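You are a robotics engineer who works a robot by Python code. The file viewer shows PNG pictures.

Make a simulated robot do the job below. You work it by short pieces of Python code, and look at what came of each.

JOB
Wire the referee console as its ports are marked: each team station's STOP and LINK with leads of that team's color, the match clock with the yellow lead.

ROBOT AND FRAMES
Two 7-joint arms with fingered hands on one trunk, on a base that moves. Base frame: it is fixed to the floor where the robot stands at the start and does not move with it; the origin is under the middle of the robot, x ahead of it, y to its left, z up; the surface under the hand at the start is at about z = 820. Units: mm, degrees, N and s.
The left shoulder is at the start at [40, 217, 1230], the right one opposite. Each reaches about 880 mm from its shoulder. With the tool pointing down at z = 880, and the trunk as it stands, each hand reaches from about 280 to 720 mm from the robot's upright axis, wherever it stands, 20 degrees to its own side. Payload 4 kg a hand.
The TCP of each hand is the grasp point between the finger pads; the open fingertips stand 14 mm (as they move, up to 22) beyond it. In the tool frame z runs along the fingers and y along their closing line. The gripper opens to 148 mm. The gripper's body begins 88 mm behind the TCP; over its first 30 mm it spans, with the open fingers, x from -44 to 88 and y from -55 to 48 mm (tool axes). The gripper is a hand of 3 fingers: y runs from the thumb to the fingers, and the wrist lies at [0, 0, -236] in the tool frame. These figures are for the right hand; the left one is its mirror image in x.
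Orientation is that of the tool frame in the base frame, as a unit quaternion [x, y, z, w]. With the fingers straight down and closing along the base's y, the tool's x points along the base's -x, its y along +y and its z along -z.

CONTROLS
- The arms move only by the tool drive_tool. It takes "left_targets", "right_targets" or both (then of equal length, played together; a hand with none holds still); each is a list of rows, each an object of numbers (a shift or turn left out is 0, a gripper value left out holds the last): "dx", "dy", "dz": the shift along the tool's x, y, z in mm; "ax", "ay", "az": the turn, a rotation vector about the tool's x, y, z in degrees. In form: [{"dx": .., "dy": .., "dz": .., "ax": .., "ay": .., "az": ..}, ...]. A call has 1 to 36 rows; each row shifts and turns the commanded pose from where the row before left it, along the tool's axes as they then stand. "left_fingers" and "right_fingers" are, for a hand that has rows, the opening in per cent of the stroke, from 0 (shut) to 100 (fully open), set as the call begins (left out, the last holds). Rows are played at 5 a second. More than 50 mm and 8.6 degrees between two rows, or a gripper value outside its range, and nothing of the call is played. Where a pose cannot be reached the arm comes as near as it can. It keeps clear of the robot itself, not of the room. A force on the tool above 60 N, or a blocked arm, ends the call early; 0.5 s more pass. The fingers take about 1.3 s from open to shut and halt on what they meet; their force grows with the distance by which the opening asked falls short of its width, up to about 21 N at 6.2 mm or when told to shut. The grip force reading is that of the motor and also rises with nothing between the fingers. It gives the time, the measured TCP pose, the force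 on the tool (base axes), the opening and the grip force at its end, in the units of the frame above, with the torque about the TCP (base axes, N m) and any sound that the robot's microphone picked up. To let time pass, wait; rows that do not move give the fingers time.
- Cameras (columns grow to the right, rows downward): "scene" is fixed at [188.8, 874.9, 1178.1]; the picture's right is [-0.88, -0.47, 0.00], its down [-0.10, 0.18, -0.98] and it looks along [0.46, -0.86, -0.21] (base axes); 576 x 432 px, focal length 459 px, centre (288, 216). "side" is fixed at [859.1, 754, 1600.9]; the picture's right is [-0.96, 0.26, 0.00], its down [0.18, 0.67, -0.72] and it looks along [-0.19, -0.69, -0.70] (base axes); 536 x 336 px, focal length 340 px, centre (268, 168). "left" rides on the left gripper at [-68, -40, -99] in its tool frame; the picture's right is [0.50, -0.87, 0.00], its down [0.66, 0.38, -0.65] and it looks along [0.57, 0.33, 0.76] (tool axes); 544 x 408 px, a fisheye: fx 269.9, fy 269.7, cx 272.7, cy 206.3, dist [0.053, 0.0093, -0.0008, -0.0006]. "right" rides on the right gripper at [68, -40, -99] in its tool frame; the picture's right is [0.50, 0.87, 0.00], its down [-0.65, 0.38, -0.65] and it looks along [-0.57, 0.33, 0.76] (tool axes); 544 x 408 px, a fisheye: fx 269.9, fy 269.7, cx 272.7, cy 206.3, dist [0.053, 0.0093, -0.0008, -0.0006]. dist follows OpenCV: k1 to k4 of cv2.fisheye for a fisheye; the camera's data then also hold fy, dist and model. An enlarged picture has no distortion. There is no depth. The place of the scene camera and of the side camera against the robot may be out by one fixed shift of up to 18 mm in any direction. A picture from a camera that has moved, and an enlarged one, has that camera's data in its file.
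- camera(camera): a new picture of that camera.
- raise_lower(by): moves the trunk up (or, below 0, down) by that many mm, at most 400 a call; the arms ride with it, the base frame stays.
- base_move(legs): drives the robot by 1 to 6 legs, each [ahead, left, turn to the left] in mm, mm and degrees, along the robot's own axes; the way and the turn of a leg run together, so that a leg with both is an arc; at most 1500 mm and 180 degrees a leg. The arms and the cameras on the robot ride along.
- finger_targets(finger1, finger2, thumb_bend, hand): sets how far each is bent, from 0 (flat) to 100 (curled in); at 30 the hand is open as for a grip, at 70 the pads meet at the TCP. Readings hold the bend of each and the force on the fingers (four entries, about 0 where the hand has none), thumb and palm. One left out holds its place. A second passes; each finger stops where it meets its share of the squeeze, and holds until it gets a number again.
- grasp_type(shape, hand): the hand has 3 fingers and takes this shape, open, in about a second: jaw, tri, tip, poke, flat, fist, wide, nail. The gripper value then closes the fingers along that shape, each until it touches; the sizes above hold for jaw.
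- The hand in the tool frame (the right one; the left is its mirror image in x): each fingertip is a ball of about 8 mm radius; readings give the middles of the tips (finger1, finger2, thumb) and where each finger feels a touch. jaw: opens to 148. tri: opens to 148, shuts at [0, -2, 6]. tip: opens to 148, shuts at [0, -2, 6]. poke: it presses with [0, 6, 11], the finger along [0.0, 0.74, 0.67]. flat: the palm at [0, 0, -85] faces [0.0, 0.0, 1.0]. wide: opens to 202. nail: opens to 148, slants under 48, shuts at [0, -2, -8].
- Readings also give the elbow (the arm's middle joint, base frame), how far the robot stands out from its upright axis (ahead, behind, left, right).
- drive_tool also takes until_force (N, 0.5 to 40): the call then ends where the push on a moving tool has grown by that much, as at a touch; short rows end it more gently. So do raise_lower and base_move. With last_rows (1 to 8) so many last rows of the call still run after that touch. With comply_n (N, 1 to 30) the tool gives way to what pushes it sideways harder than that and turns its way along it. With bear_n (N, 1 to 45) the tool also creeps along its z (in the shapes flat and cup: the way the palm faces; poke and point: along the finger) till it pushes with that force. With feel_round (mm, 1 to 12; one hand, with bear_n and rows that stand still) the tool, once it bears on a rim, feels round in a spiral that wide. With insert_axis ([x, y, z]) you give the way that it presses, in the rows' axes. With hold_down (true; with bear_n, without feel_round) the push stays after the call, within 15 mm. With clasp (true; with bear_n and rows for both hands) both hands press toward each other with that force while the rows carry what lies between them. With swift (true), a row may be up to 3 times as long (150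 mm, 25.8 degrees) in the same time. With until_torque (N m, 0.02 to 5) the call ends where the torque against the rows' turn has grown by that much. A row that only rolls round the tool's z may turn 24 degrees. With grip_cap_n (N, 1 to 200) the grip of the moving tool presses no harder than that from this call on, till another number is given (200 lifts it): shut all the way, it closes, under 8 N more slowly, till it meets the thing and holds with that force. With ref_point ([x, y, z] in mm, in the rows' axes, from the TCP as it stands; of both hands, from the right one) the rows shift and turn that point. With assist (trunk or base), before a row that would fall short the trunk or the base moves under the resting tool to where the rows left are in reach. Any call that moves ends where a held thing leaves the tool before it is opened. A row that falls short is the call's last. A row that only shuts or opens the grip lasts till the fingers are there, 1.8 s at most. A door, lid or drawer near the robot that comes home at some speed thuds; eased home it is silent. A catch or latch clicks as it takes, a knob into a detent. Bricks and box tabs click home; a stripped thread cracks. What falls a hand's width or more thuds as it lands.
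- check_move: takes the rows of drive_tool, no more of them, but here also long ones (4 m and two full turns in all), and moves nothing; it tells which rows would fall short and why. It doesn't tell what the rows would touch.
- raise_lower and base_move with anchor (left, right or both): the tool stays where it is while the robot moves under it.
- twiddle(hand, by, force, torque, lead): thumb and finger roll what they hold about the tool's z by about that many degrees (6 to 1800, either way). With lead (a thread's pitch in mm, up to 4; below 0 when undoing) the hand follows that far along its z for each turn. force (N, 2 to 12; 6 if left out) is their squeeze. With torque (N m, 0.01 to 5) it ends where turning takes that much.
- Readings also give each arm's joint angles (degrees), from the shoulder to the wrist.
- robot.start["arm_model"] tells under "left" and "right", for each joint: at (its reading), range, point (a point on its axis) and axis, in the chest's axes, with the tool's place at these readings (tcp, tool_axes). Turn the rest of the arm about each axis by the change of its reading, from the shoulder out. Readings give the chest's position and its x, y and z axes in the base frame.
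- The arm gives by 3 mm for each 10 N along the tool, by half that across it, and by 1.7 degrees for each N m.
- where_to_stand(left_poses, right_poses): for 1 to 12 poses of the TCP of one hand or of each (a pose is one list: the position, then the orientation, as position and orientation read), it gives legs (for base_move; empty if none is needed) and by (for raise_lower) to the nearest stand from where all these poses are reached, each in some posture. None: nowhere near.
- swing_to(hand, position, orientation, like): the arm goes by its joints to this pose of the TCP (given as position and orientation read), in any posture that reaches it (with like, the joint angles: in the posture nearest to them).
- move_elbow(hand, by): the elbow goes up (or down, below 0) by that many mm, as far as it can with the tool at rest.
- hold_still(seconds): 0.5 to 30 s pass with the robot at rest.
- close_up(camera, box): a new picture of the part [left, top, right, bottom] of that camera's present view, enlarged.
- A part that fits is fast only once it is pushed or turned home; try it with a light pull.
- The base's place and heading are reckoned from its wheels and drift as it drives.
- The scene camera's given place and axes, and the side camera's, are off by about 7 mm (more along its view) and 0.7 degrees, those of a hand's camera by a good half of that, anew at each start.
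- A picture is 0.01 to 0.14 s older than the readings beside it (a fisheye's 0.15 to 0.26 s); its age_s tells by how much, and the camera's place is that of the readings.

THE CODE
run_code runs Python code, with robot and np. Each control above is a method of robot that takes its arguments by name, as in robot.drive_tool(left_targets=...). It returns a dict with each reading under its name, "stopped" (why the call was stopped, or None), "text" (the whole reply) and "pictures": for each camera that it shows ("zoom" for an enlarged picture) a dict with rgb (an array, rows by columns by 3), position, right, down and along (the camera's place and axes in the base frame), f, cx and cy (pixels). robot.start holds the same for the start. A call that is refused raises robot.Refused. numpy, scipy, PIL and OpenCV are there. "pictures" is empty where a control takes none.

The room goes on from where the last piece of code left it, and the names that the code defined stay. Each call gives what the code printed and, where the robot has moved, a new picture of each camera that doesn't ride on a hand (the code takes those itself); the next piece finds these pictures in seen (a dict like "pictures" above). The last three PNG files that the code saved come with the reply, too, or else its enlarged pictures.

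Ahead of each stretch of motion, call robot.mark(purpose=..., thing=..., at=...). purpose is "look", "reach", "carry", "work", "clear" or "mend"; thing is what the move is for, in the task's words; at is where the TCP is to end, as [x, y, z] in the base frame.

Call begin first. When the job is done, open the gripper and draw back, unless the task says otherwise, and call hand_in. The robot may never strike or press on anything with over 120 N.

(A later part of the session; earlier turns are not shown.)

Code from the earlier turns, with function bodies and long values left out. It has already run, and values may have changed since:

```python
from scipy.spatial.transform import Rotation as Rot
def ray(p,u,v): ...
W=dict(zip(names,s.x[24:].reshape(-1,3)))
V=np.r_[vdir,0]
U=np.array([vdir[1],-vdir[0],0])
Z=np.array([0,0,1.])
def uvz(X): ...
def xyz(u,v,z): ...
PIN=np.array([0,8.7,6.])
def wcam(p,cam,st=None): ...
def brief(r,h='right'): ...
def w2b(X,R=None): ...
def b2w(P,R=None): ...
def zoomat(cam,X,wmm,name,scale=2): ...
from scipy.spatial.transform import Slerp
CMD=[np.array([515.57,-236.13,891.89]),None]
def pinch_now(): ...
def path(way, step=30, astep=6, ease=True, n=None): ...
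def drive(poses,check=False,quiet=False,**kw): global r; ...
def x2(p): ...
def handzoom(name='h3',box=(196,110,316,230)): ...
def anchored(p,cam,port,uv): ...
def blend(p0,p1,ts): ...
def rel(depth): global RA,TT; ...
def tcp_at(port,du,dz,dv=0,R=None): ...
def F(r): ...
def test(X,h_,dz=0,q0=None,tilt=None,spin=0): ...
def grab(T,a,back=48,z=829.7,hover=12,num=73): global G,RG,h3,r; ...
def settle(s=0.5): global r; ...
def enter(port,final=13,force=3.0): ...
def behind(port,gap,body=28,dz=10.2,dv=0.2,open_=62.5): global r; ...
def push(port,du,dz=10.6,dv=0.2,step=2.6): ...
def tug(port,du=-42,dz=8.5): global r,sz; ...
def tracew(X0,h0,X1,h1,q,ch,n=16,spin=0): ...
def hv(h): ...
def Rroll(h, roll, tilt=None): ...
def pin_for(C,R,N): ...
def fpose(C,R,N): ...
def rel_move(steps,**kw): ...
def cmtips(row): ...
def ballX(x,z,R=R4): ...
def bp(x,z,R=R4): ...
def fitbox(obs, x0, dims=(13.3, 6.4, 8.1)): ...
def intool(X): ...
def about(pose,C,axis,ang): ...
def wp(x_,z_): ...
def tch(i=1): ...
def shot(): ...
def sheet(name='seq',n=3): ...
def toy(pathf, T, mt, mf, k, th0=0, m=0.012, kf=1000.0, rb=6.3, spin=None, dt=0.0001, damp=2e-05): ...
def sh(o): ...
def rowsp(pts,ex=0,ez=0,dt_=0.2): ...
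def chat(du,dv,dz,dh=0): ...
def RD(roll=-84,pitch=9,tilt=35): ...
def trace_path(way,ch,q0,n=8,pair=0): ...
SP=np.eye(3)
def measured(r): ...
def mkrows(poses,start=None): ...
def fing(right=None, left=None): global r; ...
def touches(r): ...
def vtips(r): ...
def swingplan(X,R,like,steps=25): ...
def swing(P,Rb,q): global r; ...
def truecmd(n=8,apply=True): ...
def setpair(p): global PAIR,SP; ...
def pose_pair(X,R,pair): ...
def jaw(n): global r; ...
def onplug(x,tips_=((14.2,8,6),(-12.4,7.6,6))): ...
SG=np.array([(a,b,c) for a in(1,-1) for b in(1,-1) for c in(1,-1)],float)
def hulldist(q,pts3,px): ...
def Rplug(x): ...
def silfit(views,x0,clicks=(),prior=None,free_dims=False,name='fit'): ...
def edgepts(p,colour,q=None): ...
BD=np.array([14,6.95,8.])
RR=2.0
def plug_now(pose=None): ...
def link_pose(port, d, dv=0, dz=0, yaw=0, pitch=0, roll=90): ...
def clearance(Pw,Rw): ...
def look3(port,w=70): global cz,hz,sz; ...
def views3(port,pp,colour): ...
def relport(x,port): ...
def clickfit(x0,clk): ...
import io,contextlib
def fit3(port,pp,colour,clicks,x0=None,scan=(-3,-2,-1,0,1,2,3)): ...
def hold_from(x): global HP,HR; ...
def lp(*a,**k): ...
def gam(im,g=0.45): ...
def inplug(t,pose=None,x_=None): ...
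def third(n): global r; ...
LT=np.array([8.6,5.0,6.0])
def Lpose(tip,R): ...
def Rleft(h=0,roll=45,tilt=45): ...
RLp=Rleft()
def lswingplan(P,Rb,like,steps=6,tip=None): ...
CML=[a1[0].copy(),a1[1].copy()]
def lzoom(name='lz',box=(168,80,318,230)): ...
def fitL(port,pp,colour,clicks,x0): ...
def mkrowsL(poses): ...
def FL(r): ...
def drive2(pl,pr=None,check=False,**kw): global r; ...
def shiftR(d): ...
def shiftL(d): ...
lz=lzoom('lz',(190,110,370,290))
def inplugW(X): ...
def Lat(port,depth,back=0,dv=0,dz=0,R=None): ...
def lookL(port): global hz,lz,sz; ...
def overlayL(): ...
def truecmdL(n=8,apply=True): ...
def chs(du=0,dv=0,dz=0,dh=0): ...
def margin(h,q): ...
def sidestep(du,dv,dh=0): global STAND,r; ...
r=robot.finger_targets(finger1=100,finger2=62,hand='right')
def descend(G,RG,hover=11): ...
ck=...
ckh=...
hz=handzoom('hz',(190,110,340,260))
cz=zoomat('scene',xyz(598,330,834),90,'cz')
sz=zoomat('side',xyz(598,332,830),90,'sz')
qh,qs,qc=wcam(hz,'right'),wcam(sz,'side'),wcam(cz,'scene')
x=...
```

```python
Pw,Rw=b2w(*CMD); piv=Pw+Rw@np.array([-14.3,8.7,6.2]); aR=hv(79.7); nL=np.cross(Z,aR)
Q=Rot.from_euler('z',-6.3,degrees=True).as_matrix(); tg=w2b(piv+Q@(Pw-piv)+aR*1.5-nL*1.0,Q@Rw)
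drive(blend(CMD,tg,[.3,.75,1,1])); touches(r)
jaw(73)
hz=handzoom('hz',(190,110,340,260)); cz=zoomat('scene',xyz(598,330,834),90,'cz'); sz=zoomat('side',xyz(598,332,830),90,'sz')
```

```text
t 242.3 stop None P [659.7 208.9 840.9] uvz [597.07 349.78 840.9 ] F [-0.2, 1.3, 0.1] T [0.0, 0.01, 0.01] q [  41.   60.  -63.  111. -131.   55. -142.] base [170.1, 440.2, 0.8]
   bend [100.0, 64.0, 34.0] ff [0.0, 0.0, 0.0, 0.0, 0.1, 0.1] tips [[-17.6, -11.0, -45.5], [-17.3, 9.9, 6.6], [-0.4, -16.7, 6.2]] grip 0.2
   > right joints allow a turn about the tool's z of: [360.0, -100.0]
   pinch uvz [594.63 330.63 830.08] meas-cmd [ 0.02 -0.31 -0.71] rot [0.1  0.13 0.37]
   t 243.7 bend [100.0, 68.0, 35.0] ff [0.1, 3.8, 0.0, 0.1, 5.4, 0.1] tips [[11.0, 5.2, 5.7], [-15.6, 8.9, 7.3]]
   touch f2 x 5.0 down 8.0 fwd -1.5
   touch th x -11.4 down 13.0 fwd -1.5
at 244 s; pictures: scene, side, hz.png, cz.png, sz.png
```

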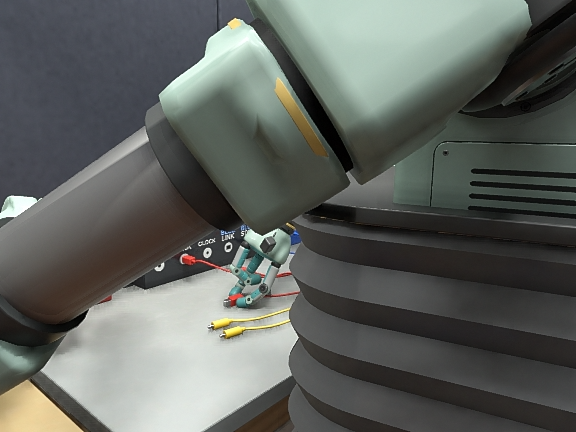

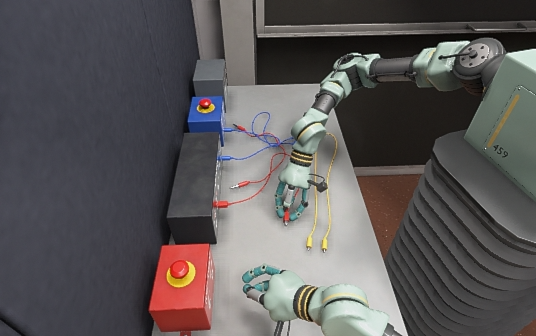

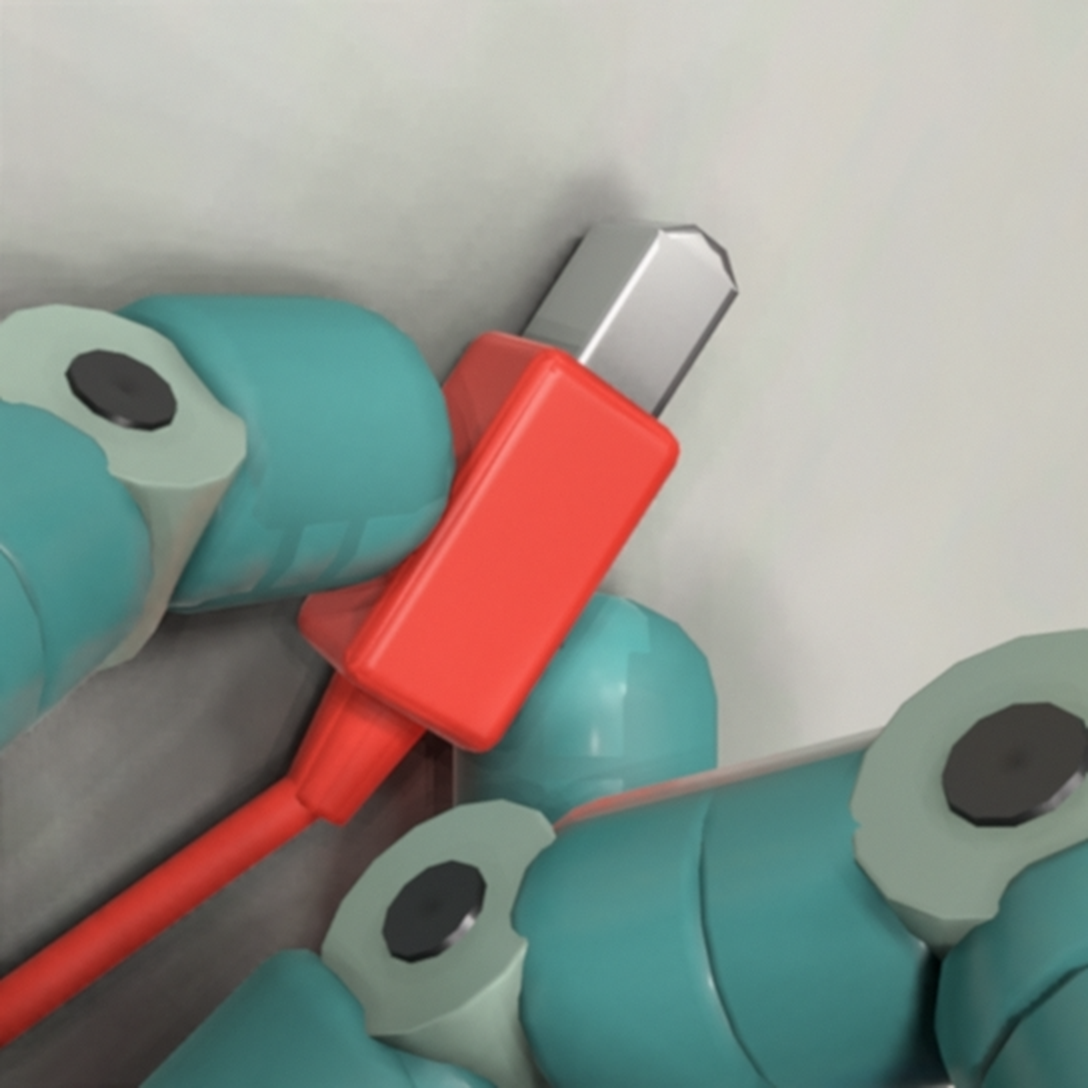

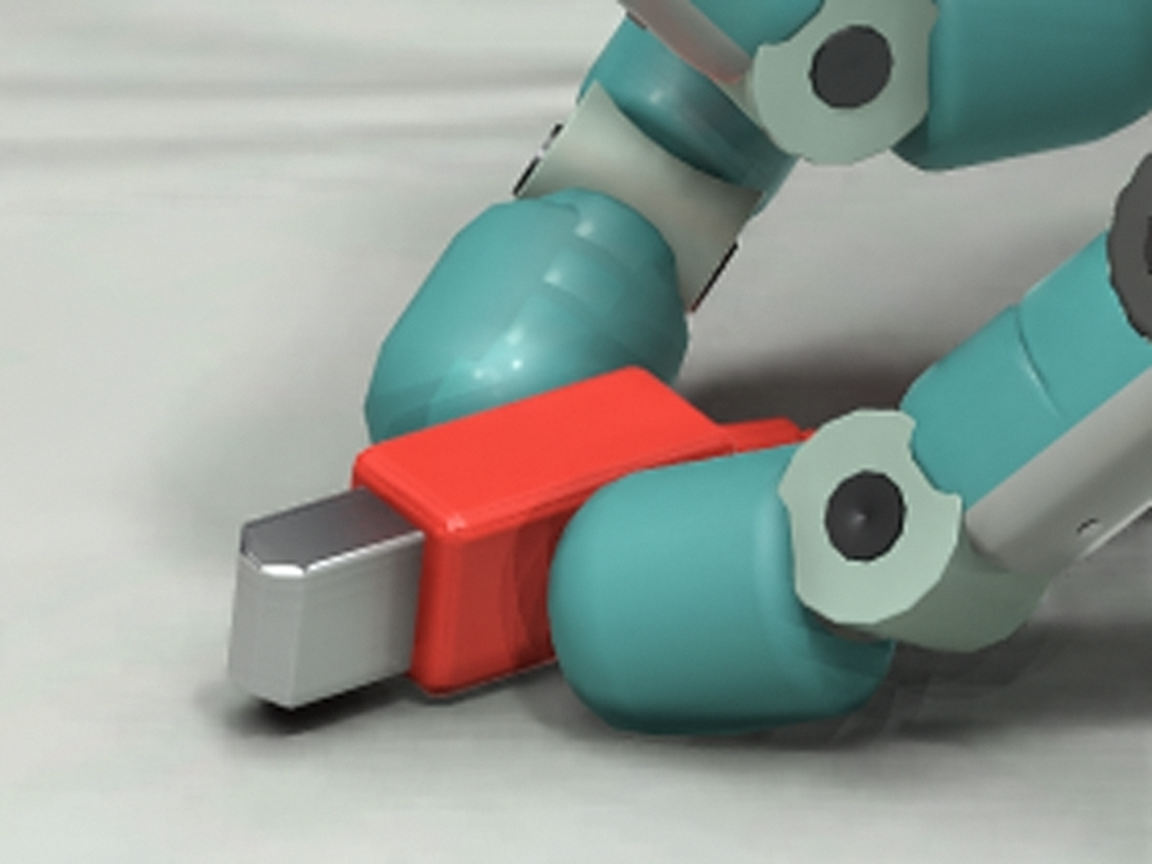

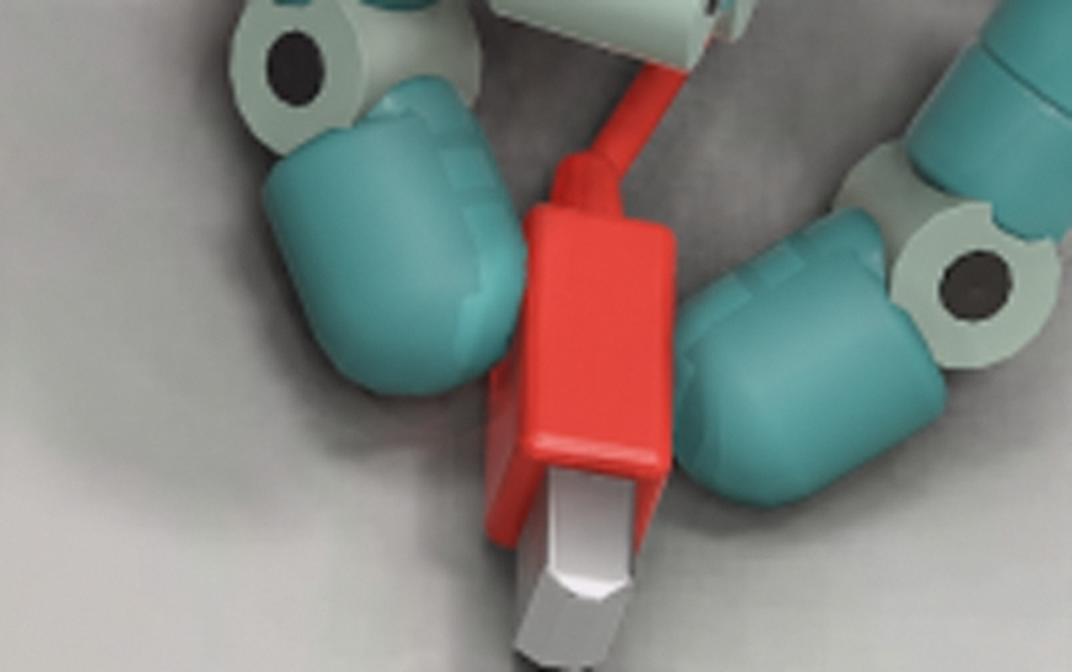

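```python
qh,qs,qc=wcam(hz,'right'),wcam(sz,'side'),wcam(cz,'scene')
ck=[(qs,(24.6,4,6),(630,584),0.2),(qs,(24.6,-4,6),(549,573),0.2),(qs,(24.6,-4,-6),(515,649),0.25),(qs,(14,-4,6),(549,468),0.3),(qs,(14,4,6),(632,478),0.3),(qc,(24.6,4,6),(303,570),0.2),(qc,(24.6,4,-6),(291,709),0.2)]
x=silfit([(qs,edgepts(sz,'red')),(qc,edgepts(cz,'red'))],np.r_[594.5,337,829.3,84,0,-12],clicks=ck)
ckh=[(qh,(24.6,4,6),(661,231),0.2),(qh,(24.6,-4,6),(738,290),0.2),(qh,(14,4,6),(582,360),0.2),(qh,(14,-4,6),(657,416),0.2),(qh,(-23,0,0),(315,803),0.3)]
xh=silfit([(qh,edgepts(hz,'red',qh))],x,clicks=ckh,prior=lambda y:[(y[2]-x[2])/0.2],name='fit2')
hold_from(xh); hold_from(x); print([inplug(t).round(1).tolist() for t in vtips(r)], 'nz',HR[2,1])
for roll,pitch in ((90,0),(87,2)):
    Pw,Rw=link_pose('rL',3,roll=roll,pitch=pitch); print(clearance(Pw,Rw),'cam',uvz(Pw+Rw@SP.T@np.array([68,-40,-99])))
```

```text
centre [594.5 337.2 829.2] head 83.6 pitch 0.1 roll -11.5 sd [0.  0.1 0.  0.2 0.2 0.4] n [120, 116] rms 0.61 
centre [595.1 337.2 829.2] head 83.8 pitch 0.1 roll -11.8 sd [0.1 0.  0.2 0.5 0.6 0.8] n [123] rms 0.4 
   plug in hand: x -2.1 down 1.4 fwd 6.0 ypr [17. -1. -8.]
   plug in hand: x -2.7 down 1.4 fwd 5.7 ypr [16.8 -1.  -7.7]
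[[-43.1, 13.7, 36.6], [-6.8, -11.9, 4.6], [-1.2, 13.9, -0.7]] nz -0.053134550706966044
{'PIP': 3.4, 'DIP': 12.9, 'MCP': 10.1, 'palm': 1.3, 'wrist': -1.1} cam [757.26 467.63 919.4 ]
{'PIP': 7.6, 'DIP': 15.1, 'MCP': 17.2, 'palm': 9.9, 'wrist': 15.3} cam [759.42 470.67 926.82]
at 244 s; pictures: fit.png, fit2.png
```

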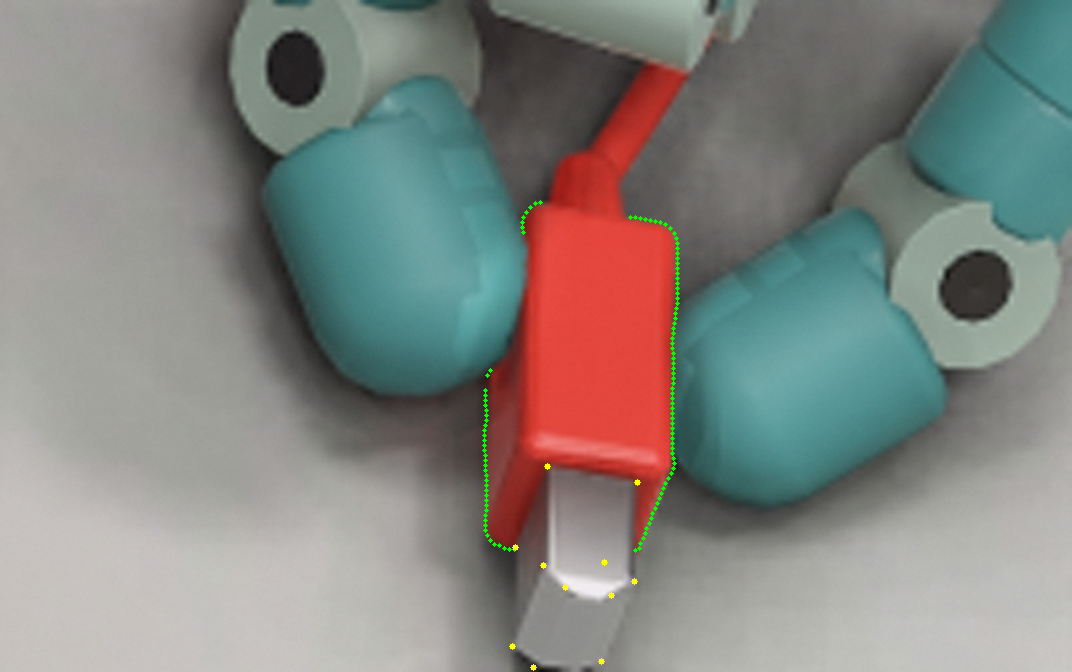

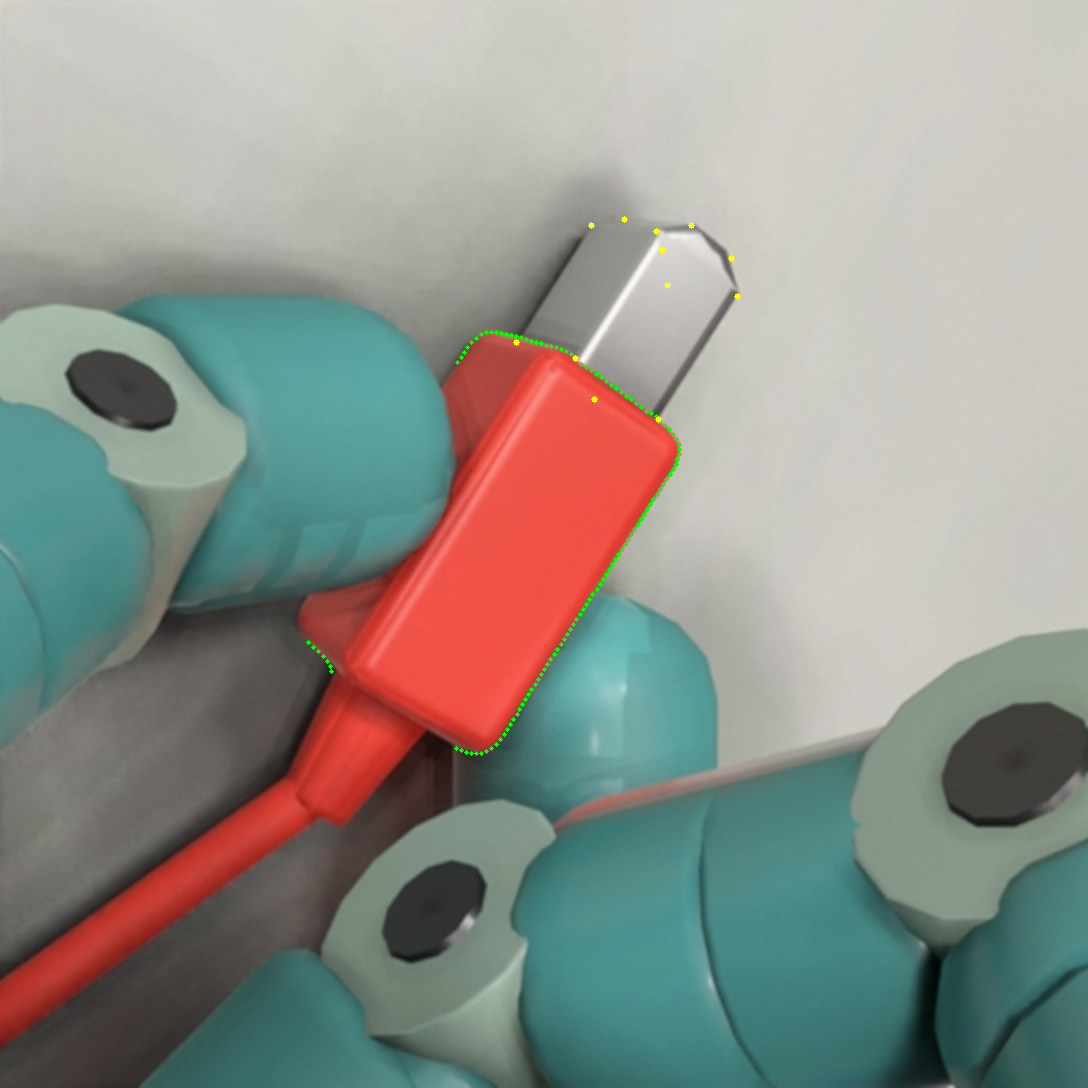

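```python
X0,R0=pinch_now(); Pf,Rf=link_pose('rL',-13,0,4,0,2,87); Xf=Pf+Rf@PIN
SL=Slerp([0,1],Rot.from_matrix([R0,Rf]))
way=[(X0+xyz(3,12,16),SL(0.02).as_matrix()),(xyz(650,455,880),SL(0.5).as_matrix()),(Xf+xyz(-14,-18,9),SL(0.9).as_matrix()),(Xf,Rf)]
pr=path(way,step=26,astep=7.0); pr+= [pr[-1]]
n=len(pr); t=np.clip(np.arange(1,n+1)/(n*0.55),0,1); t=3*t**2-2*t**3
pl=blend(CML,Lat('rL',3,36,42,28),t)
print(n); drive2(pl,pr,check=True)
for p_ in pr[::3]+[pr[-1]]: 
    Pw,Rw=b2w(*p_); print(uvz(Pw+Rw@PIN).round(),clearance(Pw,Rw),uvz(Pw+Rw@SP.T@np.array([68,-40,-99])).round())
```

```text
24
check: every row is in reach
left fingertips at the last pose, as now bent (base frame): [[837.0, 497.0, 887.0], [834.0, 484.0, 900.0], [791.0, 514.0, 906.0]]
right fingertips at the last pose, as now bent (base frame): [[812.0, 399.0, 879.0], [856.0, 426.0, 857.0], [861.0, 426.0, 883.0]]
[596. 338. 841.] {'PIP': 39.3, 'DIP': 20.3, 'MCP': 80.6, 'palm': 86.2, 'wrist': 168.5} [519. 348. 951.]
[605. 364. 858.] {'PIP': 47.6, 'DIP': 32.3, 'MCP': 87.9, 'palm': 94.7, 'wrist': 175.5} [542. 366. 976.]
[619. 395. 871.] {'PIP': 48.2, 'DIP': 38.6, 'MCP': 85.7, 'palm': 93.2, 'wrist': 168.3} [577. 382. 998.]
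[637. 431. 879.] {'PIP': 42.5, 'DIP': 39.3, 'MCP': 75.1, 'palm': 81.8, 'wrist': 146.0} [ 617.  396. 1007.]
[661. 475. 880.] {'PIP': 32.1, 'DIP': 34.5, 'MCP': 58.4, 'palm': 62.6, 'wrist': 111.5} [658. 413. 999.]
[693. 525. 879.] {'PIP': 24.1, 'DIP': 30.2, 'MCP': 43.8, 'palm': 44.4, 'wrist': 76.6} [700. 439. 982.]
[721. 565. 878.] {'PIP': 20.1, 'DIP': 27.7, 'MCP': 34.3, 'palm': 30.9, 'wrist': 48.7} [728. 460. 961.]
[736. 585. 871.] {'PIP': 14.0, 'DIP': 21.7, 'MCP': 24.5, 'palm': 17.9, 'wrist': 25.5} [741. 469. 938.]
[740. 589. 869.] {'PIP': 11.6, 'DIP': 19.1, 'MCP': 21.2, 'palm': 13.9, 'wrist': 19.3} [743. 471. 931.]
at 244 s; pictures: scene, side
```

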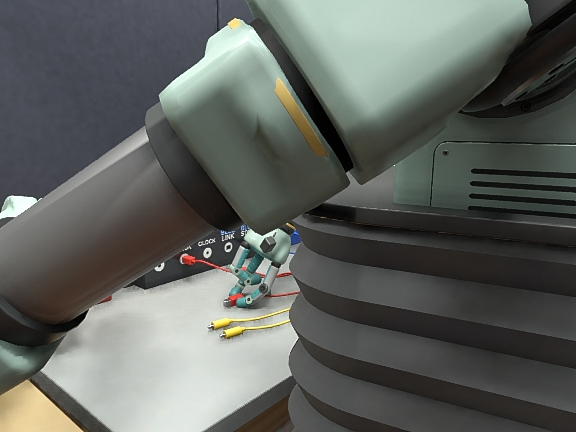

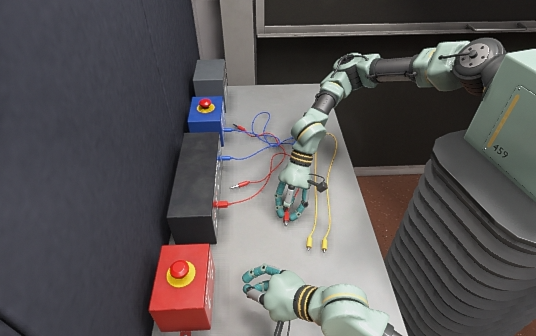

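```python
robot.mark(purpose='carry',thing='red LINK plug to the red station LINK port',at=list(map(float,pr[-1][0])))
drive2(pl,pr); brief(r); touches(r)
def lookL(port,hbox=(206,80,376,250),lbox=(190,90,370,270),w=110):
    global hz,sz,lz
    hz=handzoom('hz',hbox); sz=zoomat('side',W[port]-U*30+V*5,w,'sz'); lz=lzoom('lz',lbox)
lookL('rL')
```

```text
t 250.1 stop None P [837.4 495.8 898.1] uvz [706.84 668.91 898.1 ] F [-1.0, 1.3, 0.6] T [-0.01, 0.03, -0.04] q [  53.   29.  -64.   80. -122.   35.   35.] base [170.1, 440.2, 0.8]
   bend [69.0, 68.0, 100.0] ff [0.0, 0.1, 0.1, 0.1, 0.1, 0.1] tips [[-9.3, 5.1, 6.1], [9.2, 4.6, 6.0], [-0.1, 27.7, -39.3]] grip 0.1
   > right_touch: [-, [-8.0, -0.1, 6.4], [-1.4, -13.2, 8.0]]
   > left joints allow a turn about the tool's z of: [290.0, -190.0]
   > right joints allow a turn about the tool's z of: [360.0, -70.0]
   left meas-cmd [ 1.38  0.29 -0.8 ] | right [-0.98 -0.06 -0.8 ] ff [0.0, 2.9, 0.0, 0.0, 2.7, 0.0]
   left force u,v,z [-1.26  1.05  0.6 ] ff [0.0, 0.1, 0.1, 0.1, 0.1, 0.1] touch None
   force u,v,z [ 0.46 -0.2   0.  ]
t 250.1 stop None P [857.1 417.  865.7] uvz [743.49 596.43 865.7 ] F [0.4, -0.3, 0.0] T [0.0, -0.02, 0.03] q [  32.   12.  -29.   63.  -83.   29. -102.] base [170.1, 440.2, 0.8]
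   bend [100.0, 68.0, 34.0] ff [0.0, 2.9, 0.0, 0.0, 2.7, 0.0] tips [[-17.6, -11.0, -45.5], [-9.4, 5.6, 6.1], [-0.4, -18.4, 7.1]] grip 3.4
   > right_touch: [-, [-8.0, -0.1, 6.4], [-1.4, -13.2, 8.0]]
   > left joints allow a turn about the tool's z of: [290.0, -190.0]
   > right joints allow a turn about the tool's z of: [360.0, -70.0]
   touch f2 x 3.9 down 9.2 fwd -2.0
   touch th x -10.7 down 11.0 fwd -1.8
at 250 s; pictures: scene, side, hz.png, sz.png, lz.png
```

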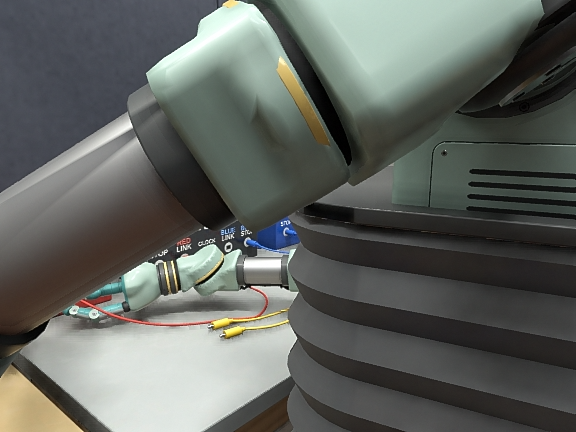

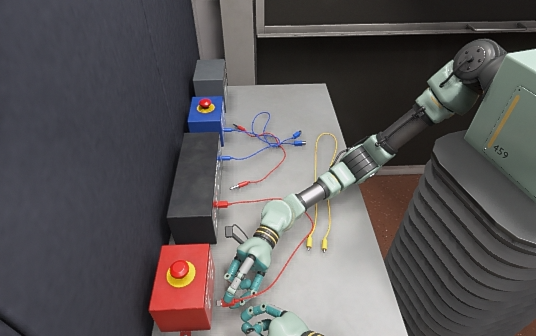

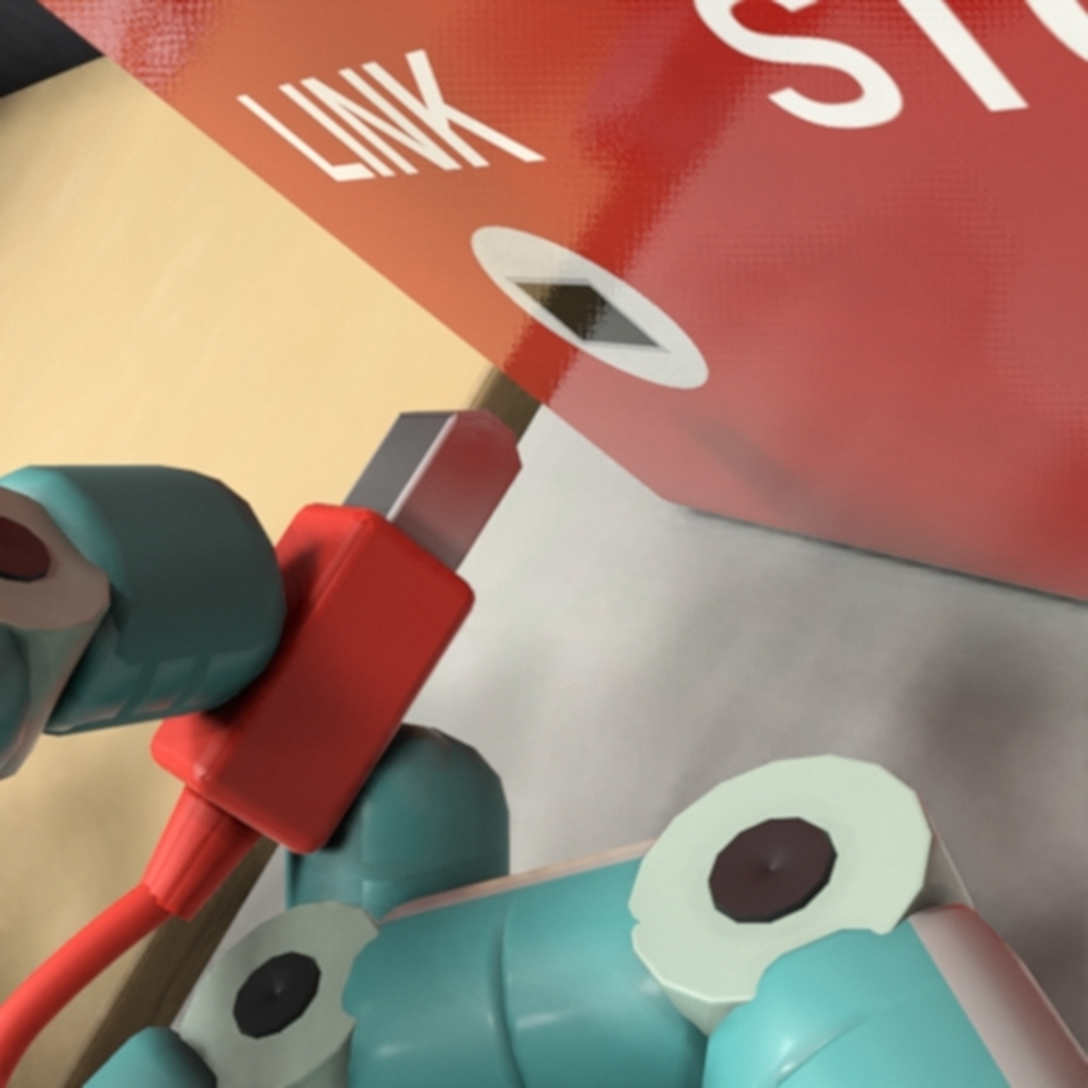

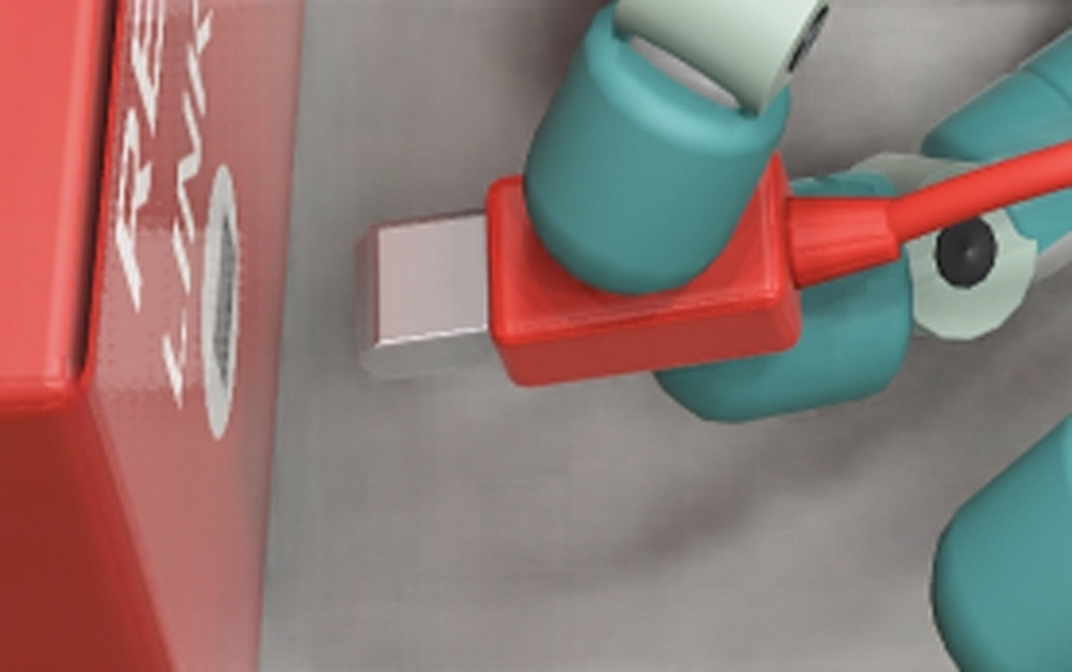

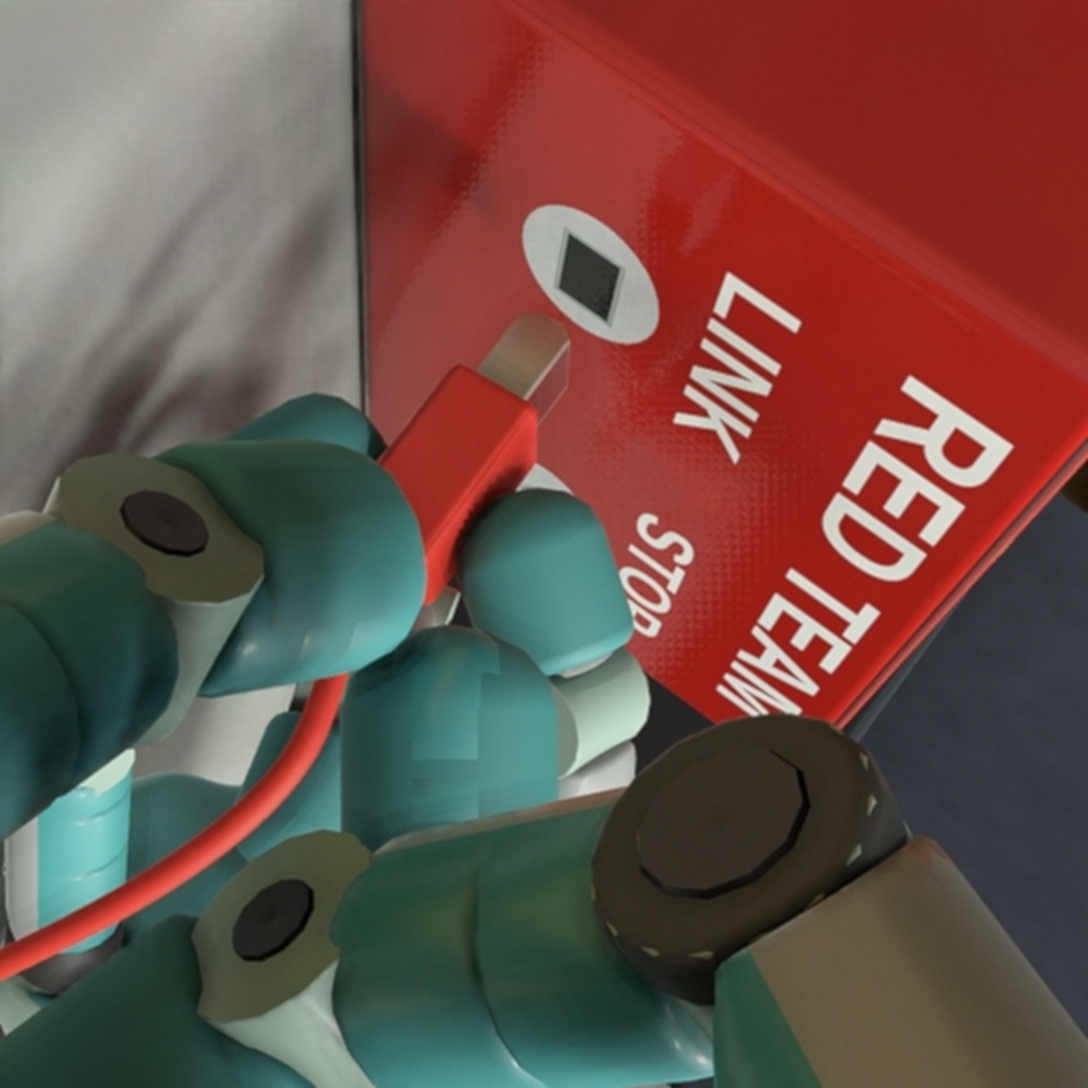

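```python
def fitL(port,pp,colour,clicks,x0,sil='hs',scan=(-3,-1.5,0,1.5,3)):
    cm0={}
    for key,p_,c,uv in zip('hsl',(hz,sz,lz),('right','side','left'),pp):
        if uv is not None: cm0[key]=anchored(p_,c,port,uv)
    ep={k:edgepts({'h':hz,'s':sz,'l':lz}[k],colour,cm0[k] if k=='h' else None) for k in sil}
    best=[]
    for s in scan:
        cm=dict(cm0); q=dict(cm['h']); d=W[port]-q['position']; q['position']=q['position']+d/np.linalg.norm(d)*s; cm['h']=q
        ck=[(cm[c],pt,px,0.25) for c,pt,px in clicks]; vs=[(cm[k],ep[k]) for k in sil]
        with contextlib.redirect_stdout(io.StringIO()): x=silfit(vs,clickfit(x0,ck) if len(ck)>3 else x0,clicks=ck,name=None)
        cost=sum((np.minimum(np.abs(hulldist(q,xyz(*x[:3])+(SG*(BD-RR))@Rplug(x).T,px)-RR),0.5)**2).sum()/3 for q,px in vs)+sum(np.sum(np.cross(xyz(*x[:3])+Rplug(x)@np.array(pt,float)-ray(q,*px)[0],ray(q,*px)[1])**2) for q,pt,px,_ in ck)
        best.append((cost,s,x,cm,ck,vs))
    print([(b[1],round(float(b[0]-min(a[0] for a in best)),1)) for b in best]); _,s,x,cm,ck,vs=min(best,key=lambda b:b[0])
    x=silfit(vs,x,clicks=ck); relport(x,port); return x,cm
cl=[('h',(24.6,4,6),(455,413)),('h',(24.6,4,-6),(401,413)),('h',(24.6,-4,6),(521,464)),('h',(14,4,6),(391,519)),('h',(14,-4,6),(457,569)),('h',(-23,0,0),(170,903)),
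    ('s',(24.6,4,6),(379,226)),('s',(24.6,4,-6),(379,344)),('s',(14,4,-6),(489,327)),('s',(24.6,-4,-6),(385,379)),('s',(-23,0,0),(893,231)),
    ('l',(24.6,4,-6),(570,338)),('l',(24.6,-4,-6),(521,316)),('l',(24.6,4,6),(567,383)),('l',(14,4,-6),(526,397)),('l',(14,-4,-6),(478,369))]
x,cm=fitL('rL',[(586,312),(222,302),(590,277)],'red',cl,plug_now())
hold_from(x); print([inplug(t).round(1).tolist() for t in vtips(r)], 'nz',HR[2,1])
for roll,pitch,yaw in ((90,0,0),(87,2,0),(86,2,2)):
    Pw,Rw=link_pose('rL',3,roll=roll,pitch=pitch,yaw=yaw); print(clearance(Pw,Rw),'cam',uvz(Pw+Rw@SP.T@np.array([68,-40,-99])))
```

```text
right port residual [-0.03 -0.34 -0.66]
   side port residual [ 0.06 -0.27  0.13]
   left port residual [-0.29 -0.16 -0.1 ]
[(-3, 1.7), (-1.5, 0.0), (0, 1.2), (1.5, 4.7), (3, 8.8)]
centre [745.2 591.4 869.3] head 4.2 pitch 3.1 roll 87.3 sd [0.  0.  0.  0.2 0.2 0.6] n [100, 125] rms 0.75 
   tip - port uvz [-13.79   2.44   3.43]
   plug in hand: x -2.3 down 1.9 fwd 5.1 ypr [15.4  3.  -7.7]
[[-45.2, -35.6, 7.2], [-5.5, -2.5, -11.1], [-1.4, -1.7, 14.2]] nz -0.04574725947079887
{'PIP': 2.8, 'DIP': 12.7, 'MCP': 9.1, 'palm': 0.3, 'wrist': -2.8} cam [748.   467.85 919.52]
{'PIP': 6.8, 'DIP': 14.8, 'MCP': 16.1, 'palm': 8.9, 'wrist': 13.6} cam [750.17 470.9  927.26]
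{'PIP': 7.2, 'DIP': 14.9, 'MCP': 17.3, 'palm': 10.4, 'wrist': 17.1} cam [754.42 470.73 929.34]
at 250 s; pictures: fit.png
```

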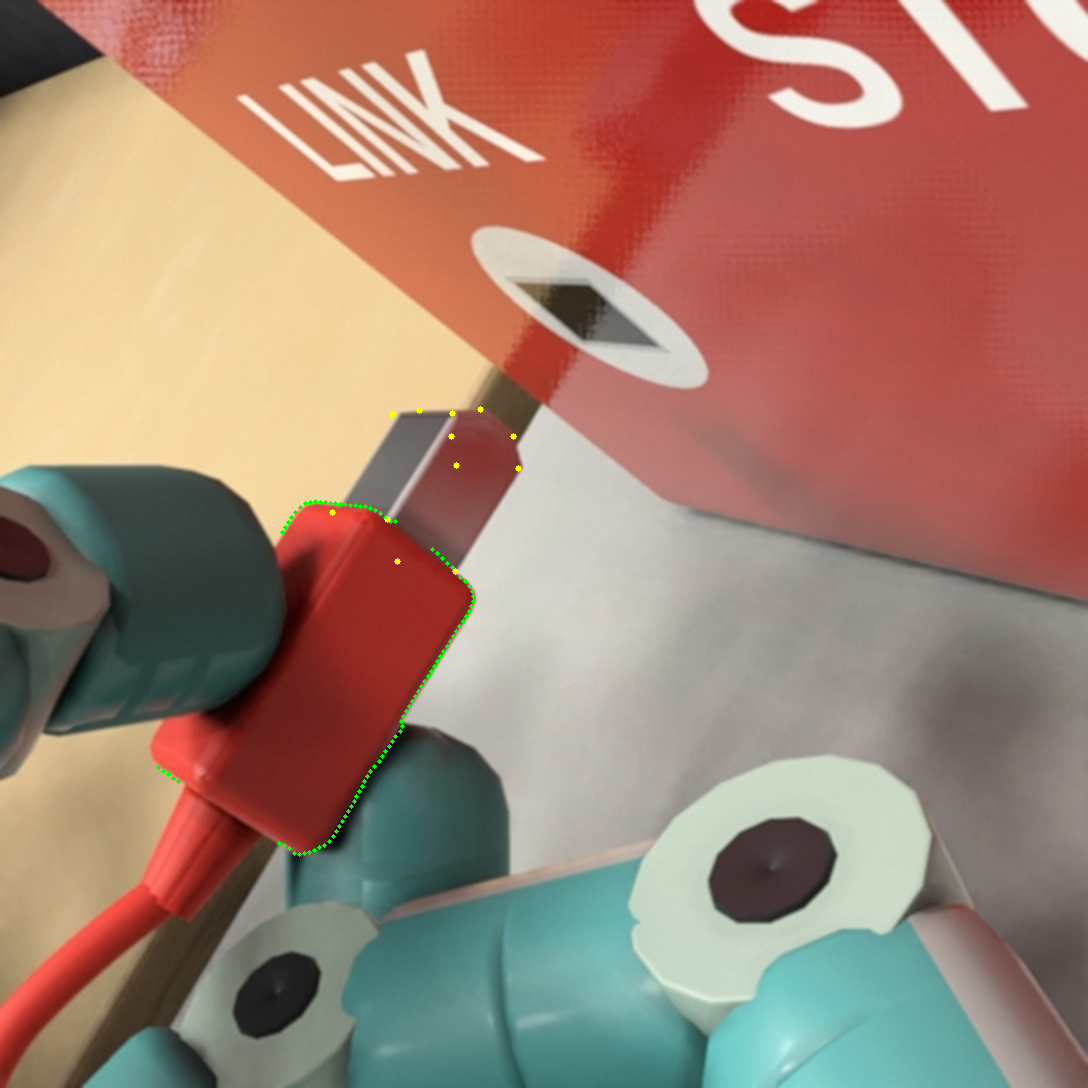

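```python
def Lplug(port,d,back,pitch=2.3,left=8.9,up=8.2,R=None,off=(0,0,0)):
    R=RLp if R is None else R
    Rp=Rplug([0,0,0,0,pitch,0]); C=W[port]+U*d-Rp@np.array([26.5,0,0])
    return w2b(C+Rp@np.array([-22.0-back,left,up])+xyz(*off)-R@LT,R)
tgR=lp('rL',-1.5,0,0.1,0,2.3,87.5); midR=lp('rL',-6,0.3,0.6,0.7,2.4,87.5)
pr=blend(CMD,midR,[.3,.7,1])+blend(midR,tgR,[.55,.9,1,1,1])
midL=Lplug('rL',-1.5,13,left=19,up=15); tgL=Lplug('rL',-1.5,4.5,off=(-1,-0.3,0.6))
pl=blend(CML,midL,[.15,.45,.8,1])+blend(midL,tgL,[.55,.9,1,1])
drive2(pl,pr); touches(r); lookL('rL')
```

```text
t 252.3 stop None P [852.  450.5 873.8] uvz [731.1  627.97 873.8 ] F [0.1, 0.1, 0.5] T [0.02, -0.04, 0.03] q [  53.   21.  -65.   71. -122.   32.   33.] base [170.1, 440.2, 0.8]
   bend [69.0, 69.0, 100.0] ff [0.0, 0.0, 0.0, 0.0, 0.1, 0.0] tips [[-9.3, 5.1, 6.1], [9.2, 4.6, 6.0], [-0.1, 27.4, -40.9]] grip 0.0
   > right_touch: [-, [-7.9, -0.5, 5.5], [-0.6, -13.4, 8.1]]
   > left joints allow a turn about the tool's z of: [290.0, -190.0]
   > right joints allow a turn about the tool's z of: [360.0, -60.0]
   left meas-cmd [-0.35  0.93 -1.02] | right [-0.04  0.54 -0.72] ff [0.1, 3.1, 0.0, 0.0, 2.6, 0.0]
   left force u,v,z [0.08 0.12 0.5 ] ff [0.0, 0.0, 0.0, 0.0, 0.1, 0.0] touch None
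   force u,v,z [ 0.21 -0.47  1.  ]
   touch f2 x 3.5 down 8.6 fwd -2.7
   touch th x -11.3 down 10.8 fwd -1.3
at 252 s; pictures: scene, side, hz.png, sz.png, lz.png
```

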